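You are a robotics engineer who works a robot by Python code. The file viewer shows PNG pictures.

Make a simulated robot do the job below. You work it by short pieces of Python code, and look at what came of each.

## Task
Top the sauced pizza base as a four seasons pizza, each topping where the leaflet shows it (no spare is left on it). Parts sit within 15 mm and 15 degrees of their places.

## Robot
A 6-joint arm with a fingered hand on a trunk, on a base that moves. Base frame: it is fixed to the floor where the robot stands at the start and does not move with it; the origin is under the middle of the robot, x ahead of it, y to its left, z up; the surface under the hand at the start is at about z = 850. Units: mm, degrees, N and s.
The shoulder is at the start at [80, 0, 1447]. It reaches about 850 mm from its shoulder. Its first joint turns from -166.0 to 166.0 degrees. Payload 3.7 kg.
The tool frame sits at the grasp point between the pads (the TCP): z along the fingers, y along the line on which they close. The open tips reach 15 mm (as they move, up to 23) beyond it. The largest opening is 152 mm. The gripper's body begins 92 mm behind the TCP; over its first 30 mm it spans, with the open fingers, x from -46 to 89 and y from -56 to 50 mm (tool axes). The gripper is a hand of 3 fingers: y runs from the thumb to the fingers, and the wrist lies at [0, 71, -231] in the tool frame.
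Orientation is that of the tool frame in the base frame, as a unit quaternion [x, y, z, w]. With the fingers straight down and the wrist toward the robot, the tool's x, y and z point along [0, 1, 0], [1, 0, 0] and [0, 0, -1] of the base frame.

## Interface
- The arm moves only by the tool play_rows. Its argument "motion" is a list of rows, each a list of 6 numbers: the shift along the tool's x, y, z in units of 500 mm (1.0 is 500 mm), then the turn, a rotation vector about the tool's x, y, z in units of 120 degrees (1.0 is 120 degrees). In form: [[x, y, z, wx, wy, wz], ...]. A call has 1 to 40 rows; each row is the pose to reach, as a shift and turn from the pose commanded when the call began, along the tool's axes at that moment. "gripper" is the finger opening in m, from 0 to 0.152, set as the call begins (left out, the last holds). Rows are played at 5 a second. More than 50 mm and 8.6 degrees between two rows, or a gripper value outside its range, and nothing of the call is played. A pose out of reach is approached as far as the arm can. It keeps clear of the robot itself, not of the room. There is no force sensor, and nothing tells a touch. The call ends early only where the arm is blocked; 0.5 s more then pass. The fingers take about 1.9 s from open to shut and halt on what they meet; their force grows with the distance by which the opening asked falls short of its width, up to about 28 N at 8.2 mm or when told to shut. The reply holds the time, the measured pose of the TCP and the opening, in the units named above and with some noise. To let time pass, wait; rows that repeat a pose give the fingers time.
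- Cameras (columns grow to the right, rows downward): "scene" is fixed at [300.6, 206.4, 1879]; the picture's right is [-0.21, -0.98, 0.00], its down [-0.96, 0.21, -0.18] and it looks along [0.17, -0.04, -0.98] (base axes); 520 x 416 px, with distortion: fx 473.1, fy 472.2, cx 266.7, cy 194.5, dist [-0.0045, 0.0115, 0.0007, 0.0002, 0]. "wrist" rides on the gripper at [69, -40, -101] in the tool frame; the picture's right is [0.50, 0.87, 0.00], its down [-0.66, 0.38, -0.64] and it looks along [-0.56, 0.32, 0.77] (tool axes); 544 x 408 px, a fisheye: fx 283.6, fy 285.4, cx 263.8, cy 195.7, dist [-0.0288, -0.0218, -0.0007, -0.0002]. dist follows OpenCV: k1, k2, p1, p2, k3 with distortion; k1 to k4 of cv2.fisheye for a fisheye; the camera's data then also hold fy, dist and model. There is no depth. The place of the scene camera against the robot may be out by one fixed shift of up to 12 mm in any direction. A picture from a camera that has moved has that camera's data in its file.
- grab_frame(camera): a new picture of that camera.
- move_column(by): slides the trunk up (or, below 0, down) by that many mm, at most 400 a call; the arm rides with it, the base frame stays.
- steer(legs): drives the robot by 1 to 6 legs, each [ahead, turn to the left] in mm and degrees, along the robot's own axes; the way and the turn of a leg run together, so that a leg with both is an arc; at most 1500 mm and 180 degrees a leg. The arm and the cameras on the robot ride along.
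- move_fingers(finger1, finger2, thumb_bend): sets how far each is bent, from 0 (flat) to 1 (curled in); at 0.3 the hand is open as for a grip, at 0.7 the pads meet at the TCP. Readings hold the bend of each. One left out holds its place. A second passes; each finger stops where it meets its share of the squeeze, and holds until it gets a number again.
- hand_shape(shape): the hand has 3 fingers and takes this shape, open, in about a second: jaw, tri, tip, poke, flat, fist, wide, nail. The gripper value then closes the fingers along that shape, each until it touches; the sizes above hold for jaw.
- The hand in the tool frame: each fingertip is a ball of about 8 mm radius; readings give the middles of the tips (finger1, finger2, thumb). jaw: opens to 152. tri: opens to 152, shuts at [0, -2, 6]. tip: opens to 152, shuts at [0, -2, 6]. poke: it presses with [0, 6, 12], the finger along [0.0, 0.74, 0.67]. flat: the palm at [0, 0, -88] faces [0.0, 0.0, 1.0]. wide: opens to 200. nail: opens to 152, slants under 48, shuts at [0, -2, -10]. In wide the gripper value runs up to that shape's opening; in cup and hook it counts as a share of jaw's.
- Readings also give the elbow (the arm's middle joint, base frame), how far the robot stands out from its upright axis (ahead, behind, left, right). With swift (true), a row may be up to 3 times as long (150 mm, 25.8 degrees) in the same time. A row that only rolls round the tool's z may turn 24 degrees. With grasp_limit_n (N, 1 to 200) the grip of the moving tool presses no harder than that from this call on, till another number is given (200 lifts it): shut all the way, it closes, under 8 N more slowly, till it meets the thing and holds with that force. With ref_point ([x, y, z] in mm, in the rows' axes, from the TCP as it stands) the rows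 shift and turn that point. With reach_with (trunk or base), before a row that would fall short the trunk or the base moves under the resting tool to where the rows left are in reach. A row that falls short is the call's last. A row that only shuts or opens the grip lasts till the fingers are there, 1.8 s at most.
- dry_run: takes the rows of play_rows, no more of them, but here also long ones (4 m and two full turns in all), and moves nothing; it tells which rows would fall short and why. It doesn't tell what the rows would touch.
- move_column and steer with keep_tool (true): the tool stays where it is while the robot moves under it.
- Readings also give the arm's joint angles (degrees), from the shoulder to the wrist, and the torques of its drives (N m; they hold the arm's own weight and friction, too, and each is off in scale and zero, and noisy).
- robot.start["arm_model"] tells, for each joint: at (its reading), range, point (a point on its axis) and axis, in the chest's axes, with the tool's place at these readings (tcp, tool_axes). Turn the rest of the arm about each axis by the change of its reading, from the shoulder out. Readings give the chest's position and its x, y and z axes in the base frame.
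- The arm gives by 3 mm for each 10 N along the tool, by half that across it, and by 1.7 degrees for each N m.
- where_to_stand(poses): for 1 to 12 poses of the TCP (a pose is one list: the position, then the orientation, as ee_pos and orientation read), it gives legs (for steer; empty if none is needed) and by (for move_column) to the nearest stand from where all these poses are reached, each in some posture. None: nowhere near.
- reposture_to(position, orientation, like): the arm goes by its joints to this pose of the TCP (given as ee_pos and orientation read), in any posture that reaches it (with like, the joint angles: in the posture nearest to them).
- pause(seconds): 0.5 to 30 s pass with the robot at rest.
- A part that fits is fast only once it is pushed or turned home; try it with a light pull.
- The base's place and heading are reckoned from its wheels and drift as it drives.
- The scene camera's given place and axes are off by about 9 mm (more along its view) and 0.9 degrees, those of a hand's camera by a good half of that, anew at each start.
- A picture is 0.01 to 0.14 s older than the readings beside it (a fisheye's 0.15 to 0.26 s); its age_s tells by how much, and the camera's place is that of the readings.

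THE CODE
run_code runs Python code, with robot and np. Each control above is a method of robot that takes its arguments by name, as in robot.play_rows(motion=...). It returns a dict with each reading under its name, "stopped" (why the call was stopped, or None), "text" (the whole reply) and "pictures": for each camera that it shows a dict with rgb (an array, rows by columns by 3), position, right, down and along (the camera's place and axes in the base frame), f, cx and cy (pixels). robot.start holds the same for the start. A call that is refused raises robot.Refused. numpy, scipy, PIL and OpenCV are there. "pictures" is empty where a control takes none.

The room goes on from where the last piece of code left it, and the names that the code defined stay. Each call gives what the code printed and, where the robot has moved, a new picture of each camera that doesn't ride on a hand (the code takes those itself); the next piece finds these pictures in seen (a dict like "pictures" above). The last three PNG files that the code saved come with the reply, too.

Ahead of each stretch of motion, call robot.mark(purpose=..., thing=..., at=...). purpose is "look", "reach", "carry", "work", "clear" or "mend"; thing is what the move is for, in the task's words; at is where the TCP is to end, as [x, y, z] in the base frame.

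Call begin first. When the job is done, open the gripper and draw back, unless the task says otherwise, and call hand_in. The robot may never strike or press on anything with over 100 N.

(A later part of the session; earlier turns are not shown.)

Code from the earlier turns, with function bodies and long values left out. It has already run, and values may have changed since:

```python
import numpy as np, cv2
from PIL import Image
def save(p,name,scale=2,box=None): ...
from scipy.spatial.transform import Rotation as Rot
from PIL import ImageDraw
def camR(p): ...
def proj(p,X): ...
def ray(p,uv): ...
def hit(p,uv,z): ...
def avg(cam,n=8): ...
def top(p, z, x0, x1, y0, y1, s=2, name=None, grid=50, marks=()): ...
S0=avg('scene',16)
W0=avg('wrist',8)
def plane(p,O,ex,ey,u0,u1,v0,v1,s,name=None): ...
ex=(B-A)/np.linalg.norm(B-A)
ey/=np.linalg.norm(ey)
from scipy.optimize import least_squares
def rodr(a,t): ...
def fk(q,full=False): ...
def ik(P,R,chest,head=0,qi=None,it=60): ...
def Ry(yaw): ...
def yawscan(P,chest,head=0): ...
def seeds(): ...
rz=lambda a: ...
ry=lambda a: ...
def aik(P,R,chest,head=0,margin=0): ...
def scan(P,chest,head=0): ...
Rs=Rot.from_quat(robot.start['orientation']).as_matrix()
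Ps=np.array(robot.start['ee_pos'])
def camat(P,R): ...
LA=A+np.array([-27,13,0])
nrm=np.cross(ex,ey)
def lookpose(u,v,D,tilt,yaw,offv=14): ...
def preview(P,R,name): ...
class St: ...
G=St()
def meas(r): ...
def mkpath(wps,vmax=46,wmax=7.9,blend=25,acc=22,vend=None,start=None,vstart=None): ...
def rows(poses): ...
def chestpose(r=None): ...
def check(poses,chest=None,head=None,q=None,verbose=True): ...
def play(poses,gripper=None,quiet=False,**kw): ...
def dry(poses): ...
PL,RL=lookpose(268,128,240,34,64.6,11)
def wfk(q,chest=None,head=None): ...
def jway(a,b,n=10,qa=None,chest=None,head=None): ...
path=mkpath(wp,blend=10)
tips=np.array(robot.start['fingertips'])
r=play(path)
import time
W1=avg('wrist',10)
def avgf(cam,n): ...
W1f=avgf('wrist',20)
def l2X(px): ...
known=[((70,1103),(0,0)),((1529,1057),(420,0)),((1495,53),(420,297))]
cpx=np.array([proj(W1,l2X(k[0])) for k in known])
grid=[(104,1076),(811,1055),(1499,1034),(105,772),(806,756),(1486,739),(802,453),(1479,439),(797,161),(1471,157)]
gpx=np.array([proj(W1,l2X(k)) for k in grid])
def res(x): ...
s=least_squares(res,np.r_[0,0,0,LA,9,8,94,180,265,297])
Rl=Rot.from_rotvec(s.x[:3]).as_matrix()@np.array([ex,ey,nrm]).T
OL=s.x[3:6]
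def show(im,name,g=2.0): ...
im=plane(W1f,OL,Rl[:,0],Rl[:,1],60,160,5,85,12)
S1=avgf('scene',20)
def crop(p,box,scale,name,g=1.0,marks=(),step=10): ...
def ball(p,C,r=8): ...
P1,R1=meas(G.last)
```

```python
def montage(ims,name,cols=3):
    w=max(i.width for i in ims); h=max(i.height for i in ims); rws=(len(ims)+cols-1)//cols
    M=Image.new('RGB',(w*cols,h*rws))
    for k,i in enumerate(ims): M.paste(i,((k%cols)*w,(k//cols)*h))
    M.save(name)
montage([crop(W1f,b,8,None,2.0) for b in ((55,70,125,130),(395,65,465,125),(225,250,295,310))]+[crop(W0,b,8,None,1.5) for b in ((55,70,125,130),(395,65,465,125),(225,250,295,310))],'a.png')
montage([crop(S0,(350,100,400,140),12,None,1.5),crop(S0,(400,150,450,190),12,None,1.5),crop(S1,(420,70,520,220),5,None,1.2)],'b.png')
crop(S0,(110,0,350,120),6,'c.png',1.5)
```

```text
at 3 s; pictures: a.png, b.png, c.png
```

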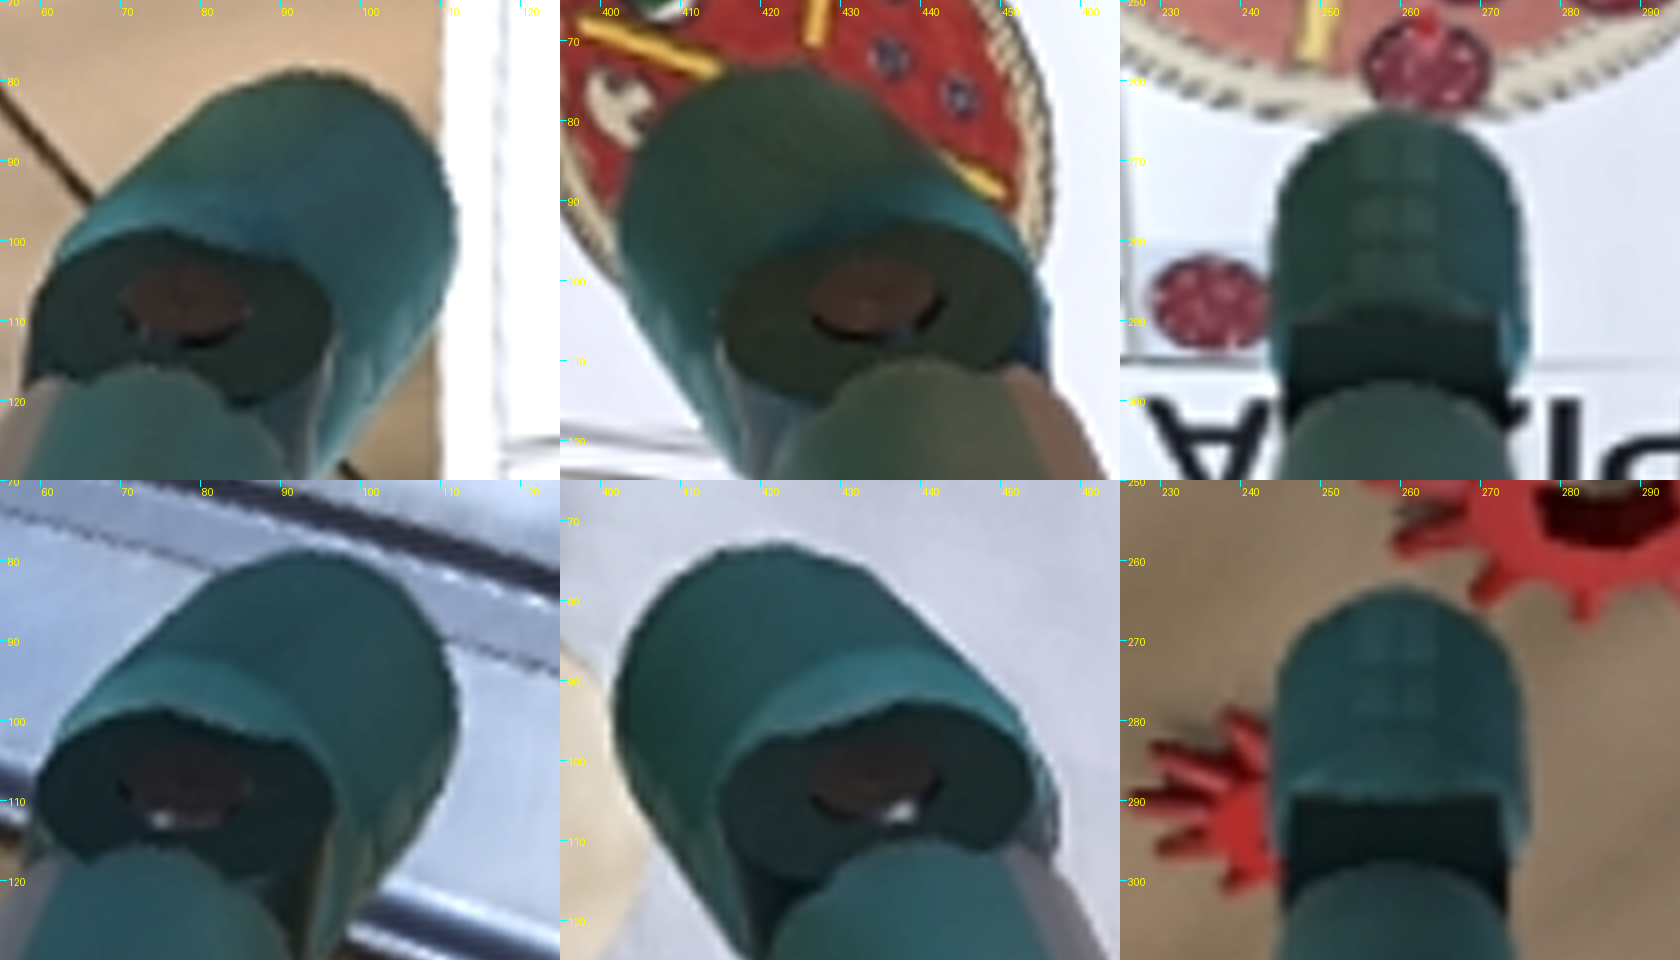

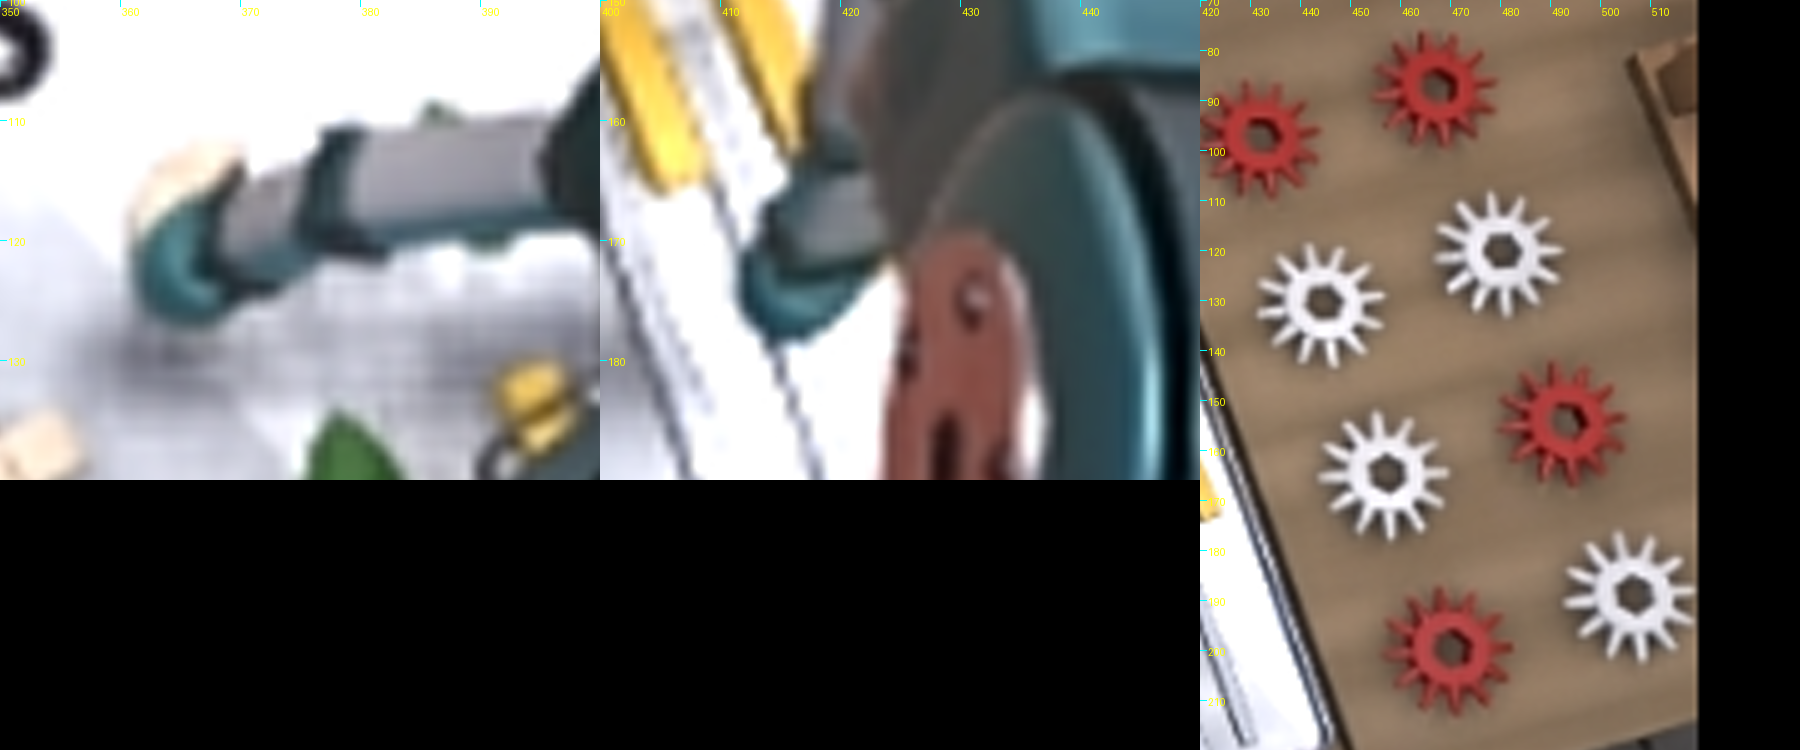

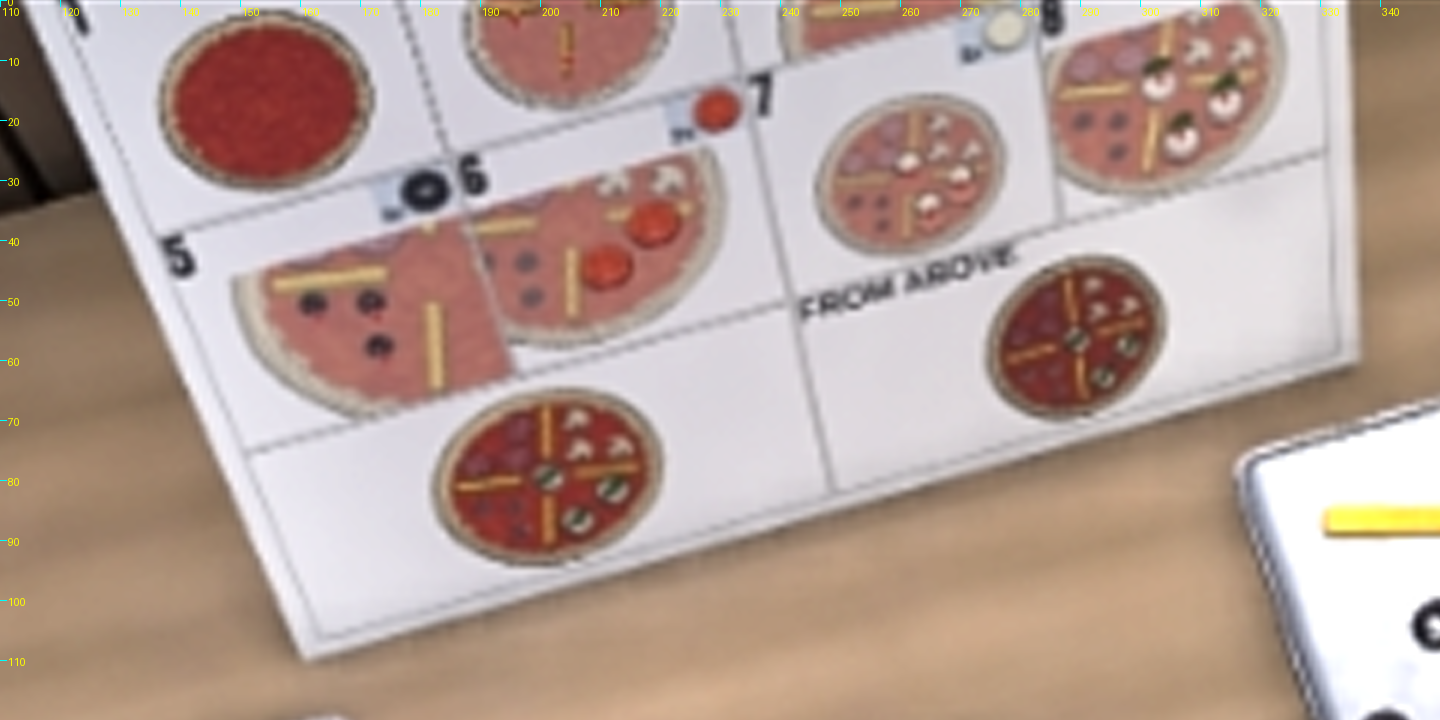

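```python
CAMP=np.array([69.3,-40.0,-102.3])
V={'S':S1,'W0':W0,'W1':W1}
OBS=[]  # (view, name, uv, sigma)
def ob(v,n,uv,s=0.7): OBS.append((v,n,np.array(uv,float),s))
for n,a in dict(lA=(977,277),lB=(1080,491),lC=(191,160),bo2=(1323,143),go1=(1184,598),go2=(1263,638),gr1=(858,761),gw1=(606,683),gw2=(343,589),gw3=(543,828),gr2=(333,757),LBR=(1497,505)).items(): ob('W0',n,np.array(a)/3,1.0)
for n,a in dict(lA=(469,564),lB=(515,408),lC=(713,984),bo2=(246,497),go1=(505,294),go2=(474,203)).items(): ob('S',n,np.array(a)/6+[300,40],0.5)
for n,a in dict(gr1=(1262,135),gw1=(1324,302),gw2=(1388,473),gw3=(1502,251),gr2=(1568,421)).items(): ob('S',n,(np.array(a)-[1200,0])/5+[420,70],0.5)
for n,a in dict(LBL=(305,659),LBR=(1360,361),g0=(315,637),g1=(833,491),g2=(1338,353),g3=(247,455),g4=(791,302),g5=(1326,152),g6=(743,76),fa=(1076,340)).items(): ob('S',n,np.array(a)/6+[110,0],0.4)
ob('W1','LBL',cpx[0]);ob('W1','LBR',cpx[1])
for i in range(7): ob('W1','g%d'%i,gpx[i])
ob('W1','fa',proj(W1,OL+(272+540/14)*Rl[:,0]+(85-563/14)*Rl[:,1])); ob('W1','go2',np.array([101,94])/3,1.0)
TIPOBS=[(tips[0],(420,91.8)),(tips[1],(259.6,276)),(tips[2],(94,97.5))]
STIP=[(Ps+Rs@tips[0],(365.6,122.3)),(Ps+Rs@tips[2],(416.3,173.8))]
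KNOWNZ={}  # name -> (z,sigma)
SAMEZ=[('lA','lB',0.7),('gr1','gw1',.7),('gr1','gw2',.7),('gr1','gw3',.7),('gr1','gr2',.7),('bo2','go1',1),('bo2','go2',1),('LBL','LBR',.7),('g0','g2',.7),('g3','g5',.7)]
def adj(p,d):
    q=dict(p); M=camR(p); q['position']=p['position']+d[3:6]@M
    M2=Rot.from_rotvec(np.radians(d[:3])).as_matrix()@M; q['right'],q['down'],q['along']=M2; return q
G.dw=np.zeros(6); G.ds=np.zeros(6); G.LM={}
def BA(verbose=True):
    names=sorted({o[1] for o in OBS}); wv=[v for v in V if v[0]=='W' and any(o[0]==v for o in OBS)]
    X0=[]
    for n in names:
        if n in G.LM: X0.append(G.LM[n]); continue
        o=[o for o in OBS if o[1]==n]; Am=np.zeros((3,3)); b=np.zeros(3)
        for v,_,uv,_ in o:
            p=cal(V[v]); d=ray(p,uv)[0]; M=np.eye(3)-np.outer(d,d); Am+=M; b+=M@p['position']
        Am[2,2]+=1e-3; b[2]+=1e-3*858
        X0.append(np.linalg.solve(Am,b))
    ni={n:i for i,n in enumerate(names)}; nv=len(wv)
    byv={v:[o for o in OBS if o[0]==v] for v in V}
    tc=camat(np.zeros(3),np.eye(3))
    def f(x):
        dw,ds=x[:6],x[6:12]; dv=x[12:12+6*nv].reshape(-1,6); X=x[12+6*nv:].reshape(-1,3); r=[]
        for v,os_ in byv.items():
            if not os_: continue
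            p=adj(V[v],ds) if v[0]=='S' else adj(V[v],dw+dv[wv.index(v)])
            r.append(((proj(p,X[[ni[o[1]] for o in os_]])-np.array([o[2] for o in os_]))/np.array([o[3] for o in os_])[:,None]).ravel())
        p=adj(tc,dw); r.append((proj(p,np.array([t[0] for t in TIPOBS]))-np.array([t[1] for t in TIPOBS])).ravel()/1.5)
        p=adj(S1,ds); r.append((proj(p,np.array([t[0] for t in STIP]))-np.array([t[1] for t in STIP])).ravel()/0.7)
        r.append(dw/[.5,.5,.5,3,3,3]); r.append(ds/[.8,.8,.8,9,9,12]); r.append((dv/[.1,.1,.1,.5,.5,.5]).ravel())
        r.append([(X[ni[a],2]-X[ni[b],2])/s for a,b,s in SAMEZ if a in ni and b in ni]); r.append([(X[ni[a],2]-z)/s for a,(z,s) in KNOWNZ.items() if a in ni])
        return np.concatenate(r)
    s=least_squares(f,np.r_[G.dw,G.ds,np.zeros(6*nv),np.ravel(X0)],loss='soft_l1',f_scale=2)
    G.dw,G.ds=s.x[:6],s.x[6:12]; X=s.x[12+6*nv:].reshape(-1,3); G.LM={n:X[i] for n,i in ni.items()}
    C=np.linalg.pinv(s.jac.T@s.jac); sd=np.sqrt(np.diag(C))
    if verbose:
        print('dw',G.dw.round(2),sd[:6].round(2)); print('ds',G.ds.round(2),sd[6:12].round(2)); print('rms',s.fun.std())
        k=0
        for v,os_ in byv.items():
            for o in os_:
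                if np.abs(s.fun[k:k+2]).max()>2: print('  big',v,o[1],s.fun[k:k+2].round(1))
                k+=2
        print('tips',s.fun[k:k+2*len(TIPOBS)+2*len(STIP)].round(1))
        for n in names: print(n,G.LM[n].round(1),sd[12+6*nv+3*ni[n]+2].round(1),end=' | ')
def cal(p): return adj(p,G.dw if p['model']=='fisheye' else G.ds)
BA()
```

```text
dw [-0.4   0.39 -0.69  4.94  4.66  2.56] [0.35 0.31 0.16 0.98 0.96 0.91]
ds [  0.14   0.22   0.41  -8.87  18.04 -30.58] [0.42 0.35 0.21 6.77 8.17 7.77]
rms 0.8138130270383563
  big S bo2 [ 1.  -2.2]
tips [-0.8  0.6 -0.1 -0.7  0.8  1.5  2.8  1.9 -2.4 -2.4]
LBL [709.4 386.8 853.6] 2.5 | LBR [748.1 -43.7 853.5] 2.4 | bo2 [594.2 -18.5 859.3] 2.5 | fa [759.5  70.9 895.2] 3.2 | g0 [715.1 380.2 859.1] 2.6 | g1 [733.1 172.4 859.6] 3.8 | g2 [751.2 -34.6 859.2] 2.6 | g3 [756.3 381.  938.4] 1.8 | g4 [775.  176.1 938.1] 2.1 | g5 [793.5 -28.8 938.5] 1.8 | g6 [ 819.2  179.7 1017.6] 1.5 | go1 [ 652.3 -135.5  859.4] 2.5 | go2 [ 691.9 -133.   859.3] 2.4 | gr1 [ 611.3 -242.5  854.1] 2.7 | gr2 [ 449.1 -342.8  854.2] 2.7 | gw1 [ 526.8 -248.8  854.1] 2.7 | gw2 [ 442.2 -255.2  854.1] 2.7 | gw3 [ 533.4 -336.1  854.1] 2.7 | lA [551.7 -97.6 847.3] 4.6 | lB [ 609.6 -130.2  847.3] 4.5 | lC [ 371.6 -143.1  859.5] 3.1 |
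at 3 s; pictures: none, as the robot has not moved
```

```python
def u8(p,g=1.0):
    q=dict(p); q['rgb']=np.clip(p['rgb'].astype(np.float32)*g,0,255).astype(np.uint8); return q
Sm=dict(S1); a=S1['rgb'].copy(); a[:,:345]=S0['rgb'][:,:345]; a[160:260,345:395]=S0['rgb'][160:260,345:395]; Sm['rgb']=a
top(u8(cal(Sm)),856,250,780,-260,560,2,'t.png');
top(u8(cal(W0)),856,280,760,-240,40,2.5,'tw.png');
```

```text
at 3 s; pictures: t.png, tw.png
```

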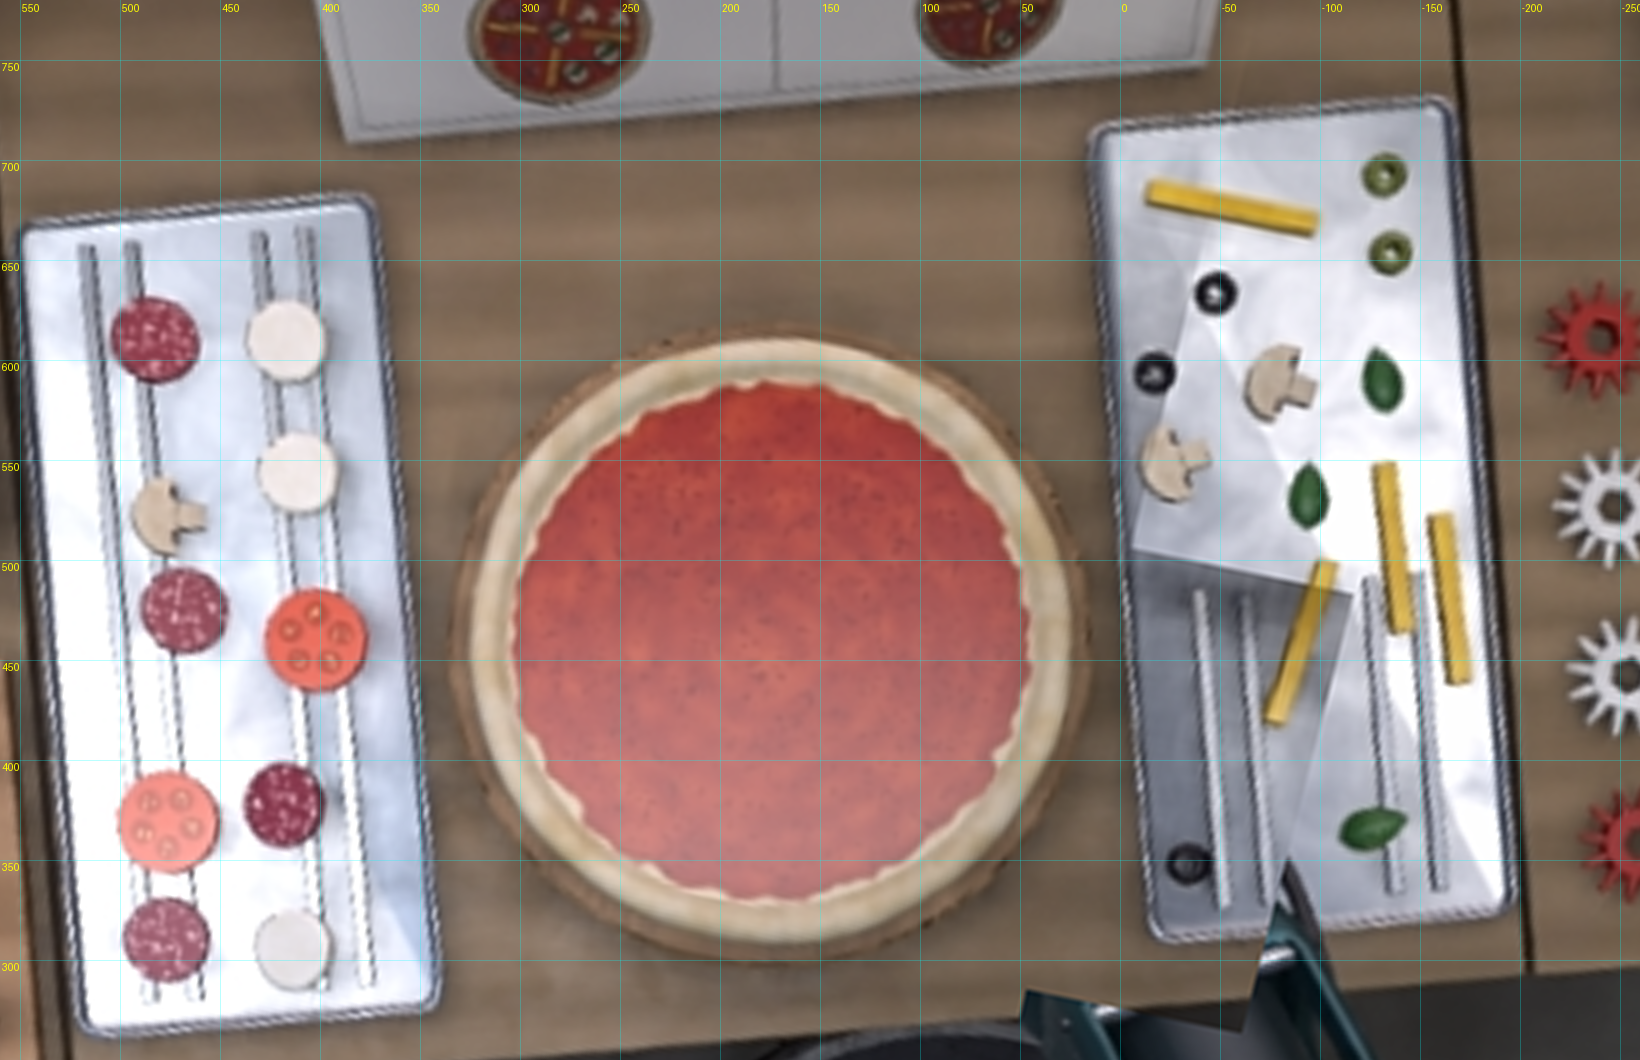

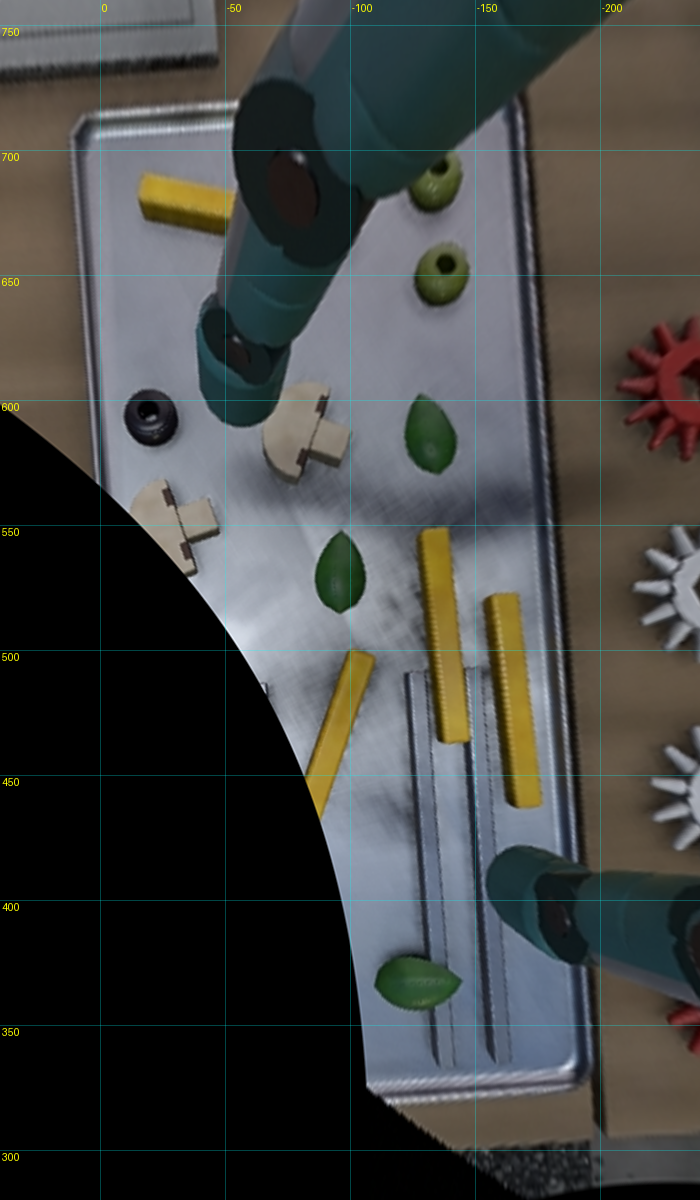

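```python
W1f=avgf('wrist',60)
def rl(im,sig,n):
    from scipy.ndimage import gaussian_filter as gf
    im=np.maximum(im,1).astype(np.float64); u=im.copy()
    for i in range(n): u*=gf(im/np.maximum(gf(u,(sig,sig,0)),1e-3),(sig,sig,0))
    return u.astype(np.float32)
Wd=dict(W1f); Wd['rgb']=rl(W1f['rgb'],0.7,15)
def planeL(p,u0,u1,v0,v1,s):
    us=u0+(np.arange(int((u1-u0)*s))+.5)/s; vs=v1-(np.arange(int((v1-v0)*s))+.5)/s
    Vv,U=np.meshgrid(vs,us,indexing='ij'); X=OL+U[...,None]*Rl[:,0]+Vv[...,None]*Rl[:,1]
    uv=proj(p,X).astype(np.float32); return cv2.remap(p['rgb'],uv[...,0],uv[...,1],cv2.INTER_LANCZOS4)
show(planeL(Wd,282,342,14,76,18),'a.png',1.9)
show(planeL(Wd,335,415,100,185,13),'b.png',1.7)
show(planeL(Wd,95,145,15,60,20),'c.png',1.9)
```

```text
frame diff 1.4330666089965398
at 3 s; pictures: a.png, b.png, c.png
```

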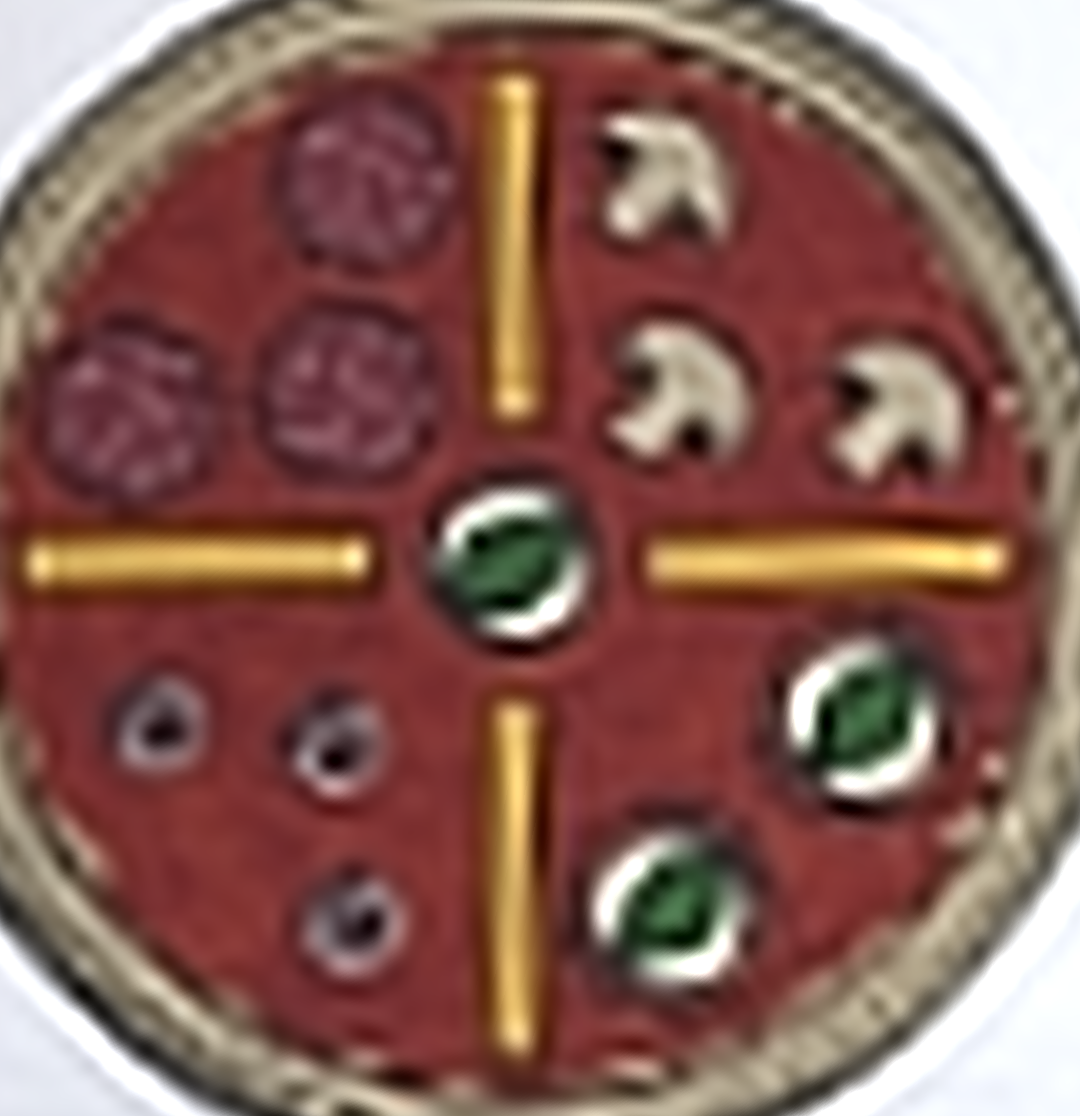

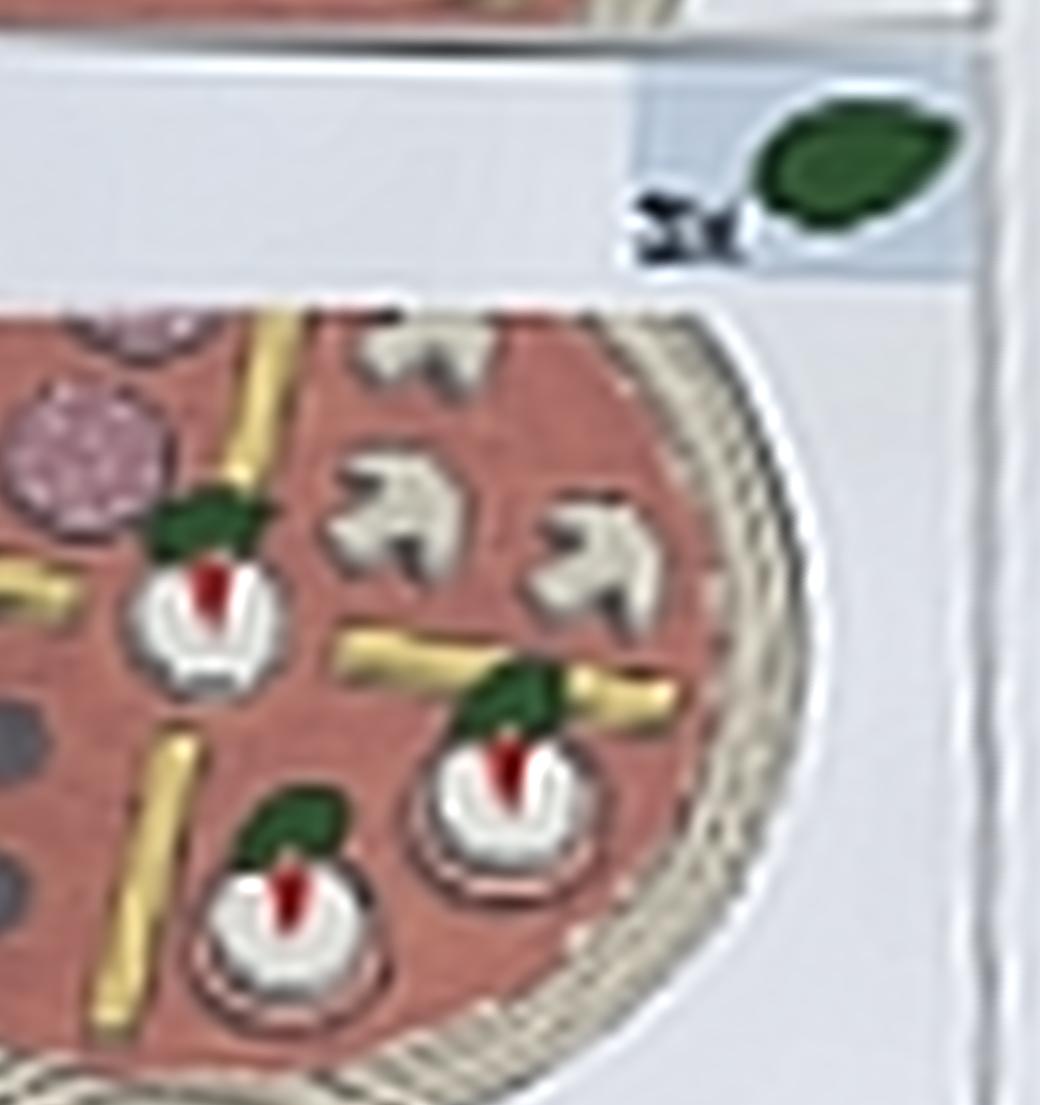

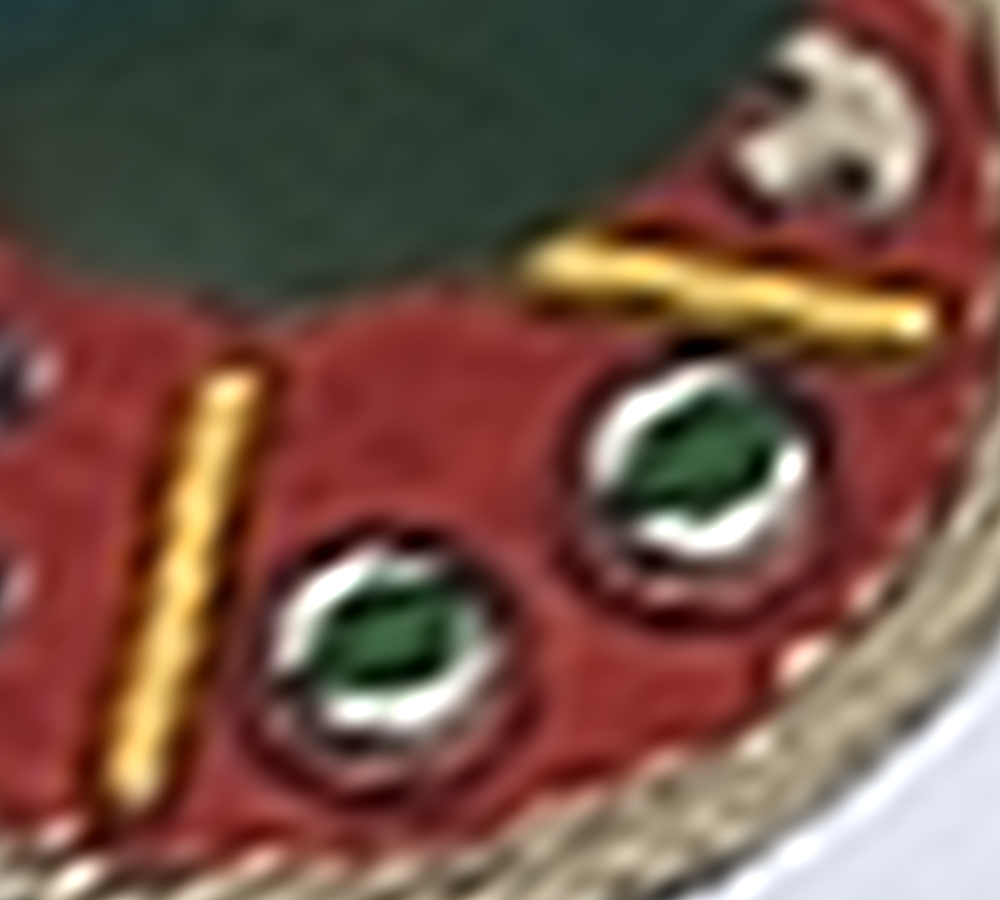

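```python
robot.mark(purpose='reach',thing='pepper strip',at=[459,-91,858])
r=robot.hand_shape(shape='nail'); G.last=r; print(r['text'])
W=avg('wrist',3); save(u8(W,1.6),'w.png',2)
```

```text
time: 3.7
ee_pos: [687.7, 104.2, 1031.8]
orientation: [0.212, 0.933, 0.087, 0.279]
finger_gap: 152.0
shape: nail
bend: [0.3, 0.3, 0.3]
fingertips: [[73.0, 42.5, 5.8], [-72.8, 42.0, 5.4], [0.3, -83.4, 5.9]]
joint angles: [-17.3, 44.3, 0.0, 56.8, -35.7, -97.1, -42.5]
joint torques: [-0.12, 17.67, 2.88, 5.9, -0.43, -0.16, 0.09]
elbow: [332.7, 77.9, 1228.3]
trunk travel left (down, up): [-807.0, 33.0]
robot x, y, heading: [-2.5, 0.2, 0.0]
stands out: [772.0, 268.0, 304.0, 304.0]
chest position: [0.5, 0.1, 1447.7]
chest axes: [[1.0, 0.0, -0.0001], [0.0, 1.0, 0.0], [0.0001, 0.0, 1.0]]
at 4 s; pictures: scene, w.png
```

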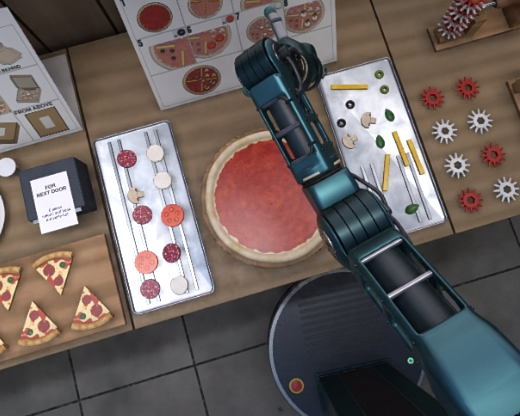

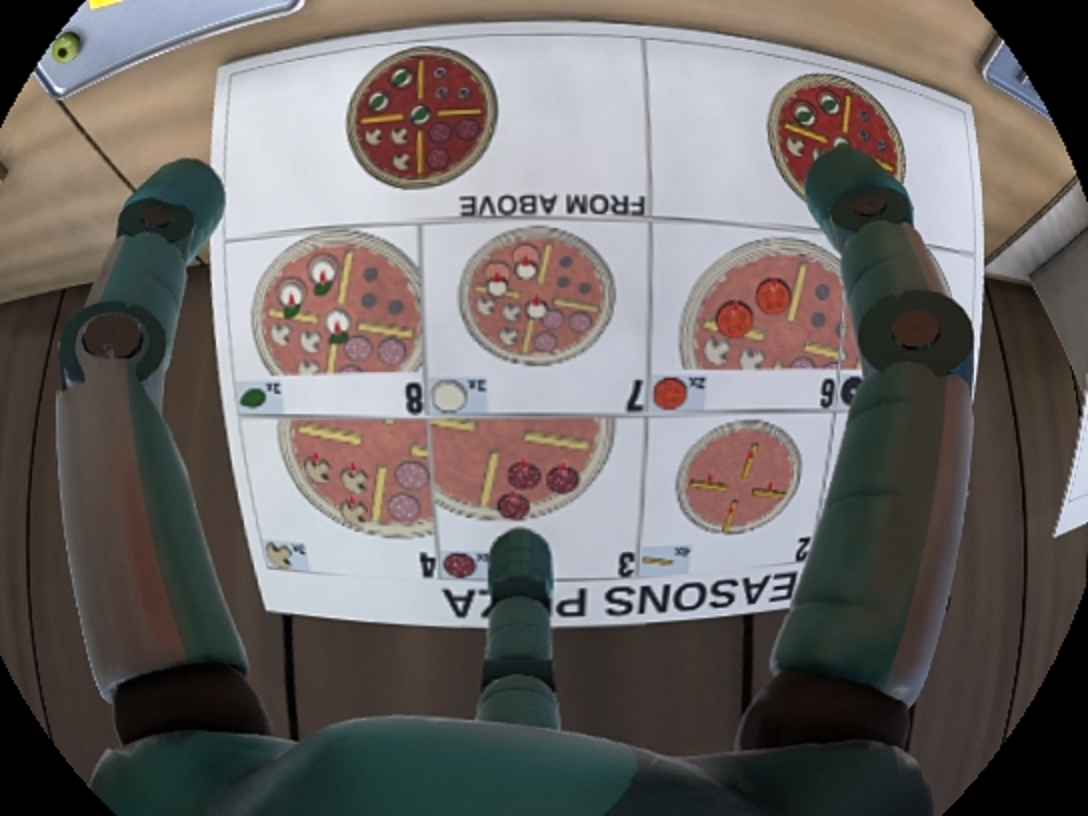

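```python
W2=avgf('wrist',40); print({k:v for k,v in W2.items() if k in('position','along','age_s')})
g1=cv2.cvtColor(u8(W1,1.6)['rgb'],cv2.COLOR_RGB2GRAY); g2=cv2.cvtColor(u8(W2,1.6)['rgb'],cv2.COLOR_RGB2GRAY)
old=[o for o in OBS if o[0]=='W1']; p0=np.array([o[2] for o in old],np.float32)
p1,st,er=cv2.calcOpticalFlowPyrLK(g1,g2,p0.reshape(-1,1,2),(p0+[-5,-5]).astype(np.float32).reshape(-1,1,2),winSize=(15,15),maxLevel=1,flags=cv2.OPTFLOW_USE_INITIAL_FLOW)
p1=p1.reshape(-1,2)
for o,a in zip(old,p1): print(o[1],(a-o[2]).round(1))
crop(W2,(0,0,544,408),3,'b.png',1.8,list(p1),step=20)
OBS=[o for o in OBS if o[0]!='W1']; V.pop('W1'); V['W2']=W2
for o,a in zip(old,p1): ob('W2',o[1],a,o[3])
BA()
```

```text
frame diff 7.847288302575932
{'position': array([ 564.3,   95.8, 1071.7]), 'along': array([ 0.9585,  0.0746, -0.2751]), 'age_s': 0.24}
LBL [-3.5 -3.3]
LBR [-4.7 -6. ]
g0 [-3.6 -3.5]
g1 [-5.3 -5.9]
g2 [-4.8 -6. ]
g3 [-4.1 -3.5]
g4 [-6.2 -6.4]
g5 [-5.3 -6.1]
g6 [-6.7 -6.5]
fa [-5.9 -6.6]
go2 [-3.5 -5.6]
dw [-0.22  0.11 -0.41  4.12  4.23  3.19] [0.32 0.28 0.14 0.9  0.87 0.85]
ds [ 0.61  0.1   0.33 -4.65  6.43 -6.01] [0.36 0.32 0.19 6.15 6.73 5.98]
rms 0.49059689969153897
tips [ 0.2  1.1 -0.5 -0.8  0.6  0.5  1.9  1.4 -1.7 -1. ]
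LBL [704.5 373.9 855.8] 2.0 | LBR [740.5 -44.8 855.7] 2.0 | bo2 [590.5 -20.2 862.4] 2.2 | fa [753.6  66.2 894.1] 3.1 | g0 [710.5 367.8 860.1] 2.2 | g1 [727.2 165.3 860.5] 3.6 | g2 [744.1 -36.6 860.2] 2.3 | g3 [751.1 368.3 937.4] 1.6 | g4 [768.8 168.9 936.6] 2.0 | g5 [786.3 -30.6 937.5] 1.6 | g6 [ 812.8  172.3 1013.3] 1.4 | go1 [ 647.7 -134.   862.6] 2.3 | go2 [ 685.6 -131.3  862.5] 2.1 | gr1 [ 607.4 -237.7  858.6] 2.4 | gr2 [ 450.1 -336.   858.6] 2.5 | gw1 [ 525.4 -244.1  858.6] 2.5 | gw2 [ 443.3 -250.7  858.5] 2.5 | gw3 [ 532.  -329.1  858.6] 2.5 | lA [549.8 -97.7 849.9] 4.2 | lB [ 606.4 -129.3  849.9] 4.2 | lC [ 374.7 -141.8  864. ] 2.8 |
at 4 s; pictures: b.png
```

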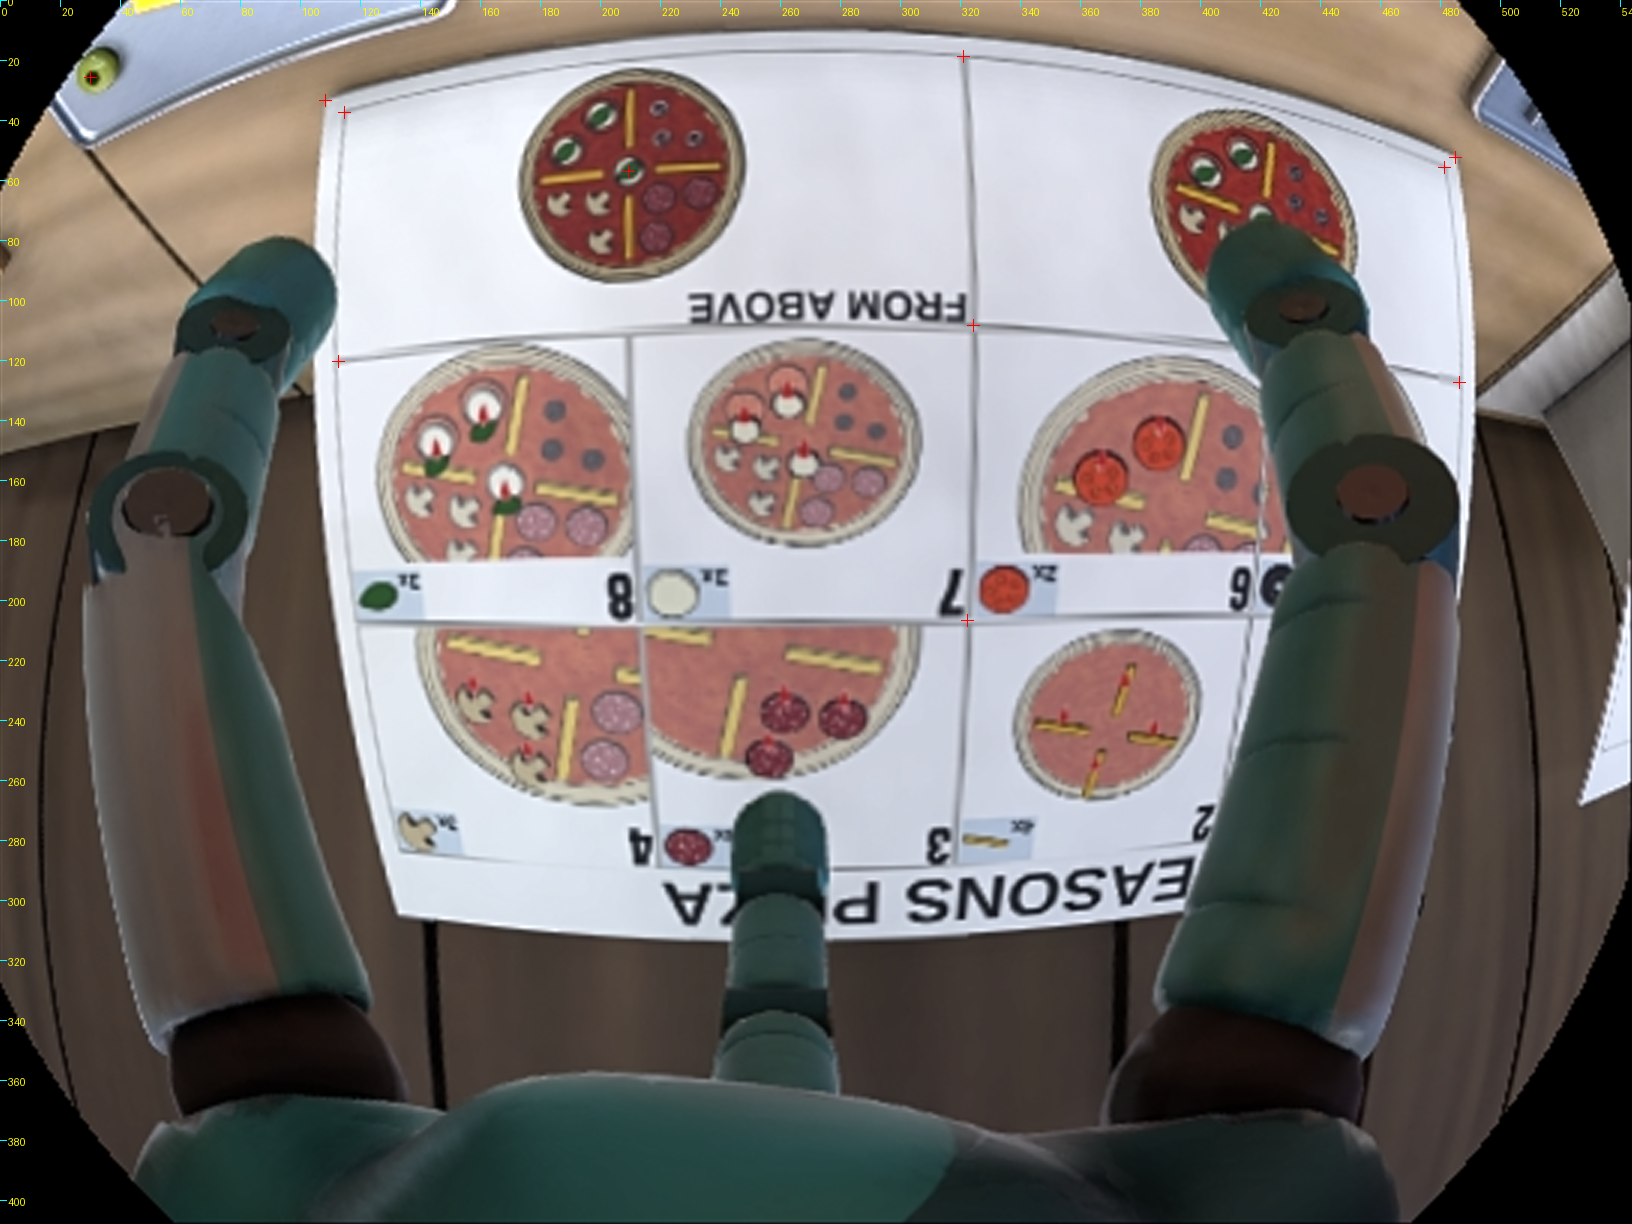

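```python
def ease(path,prev=None):
    """split the last step so that the move eases out before a picture"""
    (p0,r0),(p1,r1)=(path[-2] if len(path)>1 else (G.P,G.R)),path[-1]
    rv=Rot.from_matrix(r1@r0.T).as_rotvec(); t=0.94
    return path[:-1]+[(p0+t*(p1-p0),Rot.from_rotvec(t*rv).as_matrix()@r0),path[-1]]
def spx(u,v,z): return hit(cal(S1),[u,v],z)
c6=lambda a,b:(300+a/6,40+b/6)
for n,(a,b) in dict(P1=((183,279),(405,278)),P2=((507,903),(523,683)),P3=((639,753),(564,547)),P4=((731,801),(651,596))).items():
    e0,e1=spx(*c6(*a),860),spx(*c6(*b),860); d=e1-e0; print(n,((e0+e1)/2).round(1),np.linalg.norm(d).round(1),np.degrees(np.arctan2(d[1],d[0])).round(1))
H=(np.array([459,-91,905.]),Ry(71.3))
wp=jway((G.P,G.R),H)
path=ease(mkpath(wp,blend=10))
for p,r in path: print(p.round(),(p+tips@r.T)[:,2].min().round(),((p+tips@r.T-OL)@Rl[:,2]).min().round())
check(path); d=dry(path)
```

```text
P1 [670.7 -57.  860. ] 84.5 -101.5
P2 [459.2 -90.3 860. ] 83.6 -18.2
P3 [ 505.5 -135.   860. ] 82.8 5.2
P4 [ 480.7 -162.9  860. ] 82.4 6.3
[ 681.   95. 1026.] 998.0 78.0
[ 665.   71. 1009.] 981.0 82.0
[643.  42. 989.] 963.0 90.0
[617.  14. 971.] 947.0 101.0
[589. -12. 954.] 933.0 115.0
[559. -36. 939.] 921.0 133.0
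[526. -57. 926.] 911.0 153.0
[492. -76. 914.] 904.0 176.0
[470. -86. 908.] 901.0 191.0
[460. -91. 905.] 899.0 199.0
[459. -91. 905.] 899.0 199.0
n 11 q end [   3.   18.    0.   80.  -40. -106.  -83.] min [ -17.   18.    0.   58.  -40. -106.  -83.] max [  3.  43.   0.  80. -36. -97. -44.]
every row is in reach
fingertips at the last pose, as now bent (base frame): [[403.0, -28.0, 899.0], [541.0, -75.0, 899.0], [431.0, -171.0, 899.0]]
at 4 s; pictures: scene
```

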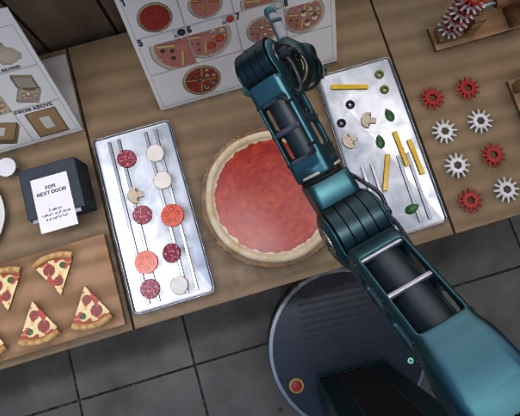

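```python
robot.mark(purpose='reach',thing='pepper strip',at=[459,-91,858])
r=play(path,gripper=26); print(r['text'])
W3=avgf('wrist',6); V['W3']=W3
P,R=meas(r); tp=np.array(r['fingertips'])
crop(W3,(0,0,544,408),3,'b.png',1.2,[ball(cal(W3),P+R@t) for t in tp]+[proj(cal(W3),G.LM[n]) for n in G.LM],step=20)
top(u8(cal(W3)),859,360,560,-190,10,5,'t.png',grid=20);
```

```text
t 6.4 pos [460.1 -92.  905.8] err [ 1.1 -1.   0.8] [-0.23  0.04  0.17] gap 27.2 stopped None
time: 6.4
ee_pos: [460.1, -92.0, 905.8]
orientation: [0.161, 0.987, -0.002, 0.0]
finger_gap: 27.2
shape: nail
bend: [0.7, 0.7, 0.55]
fingertips: [[18.2, 9.5, -10.6], [-16.9, 10.2, -11.0], [0.2, -21.6, -10.4]]
joint angles: [3.5, 18.1, 0.0, 80.2, -40.4, -105.9, -83.7]
joint torques: [-0.57, 12.68, 2.77, 4.86, -0.48, -0.59, 0.08]
elbow: [218.6, -8.9, 1135.2]
joints allow a turn about the tool's z of: [10.0, -90.0]
trunk travel left (down, up): [-807.0, 33.0]
robot x, y, heading: [-2.5, 0.2, 0.0]
stands out: [537.0, 268.0, 304.0, 304.0]
chest position: [0.5, -0.1, 1447.7]
chest axes: [[1.0, 0.0, -0.0001], [0.0, 1.0, 0.0001], [0.0001, -0.0001, 1.0]]
frame diff 5.831992202518262
at 6 s; pictures: scene, b.png, t.png
```

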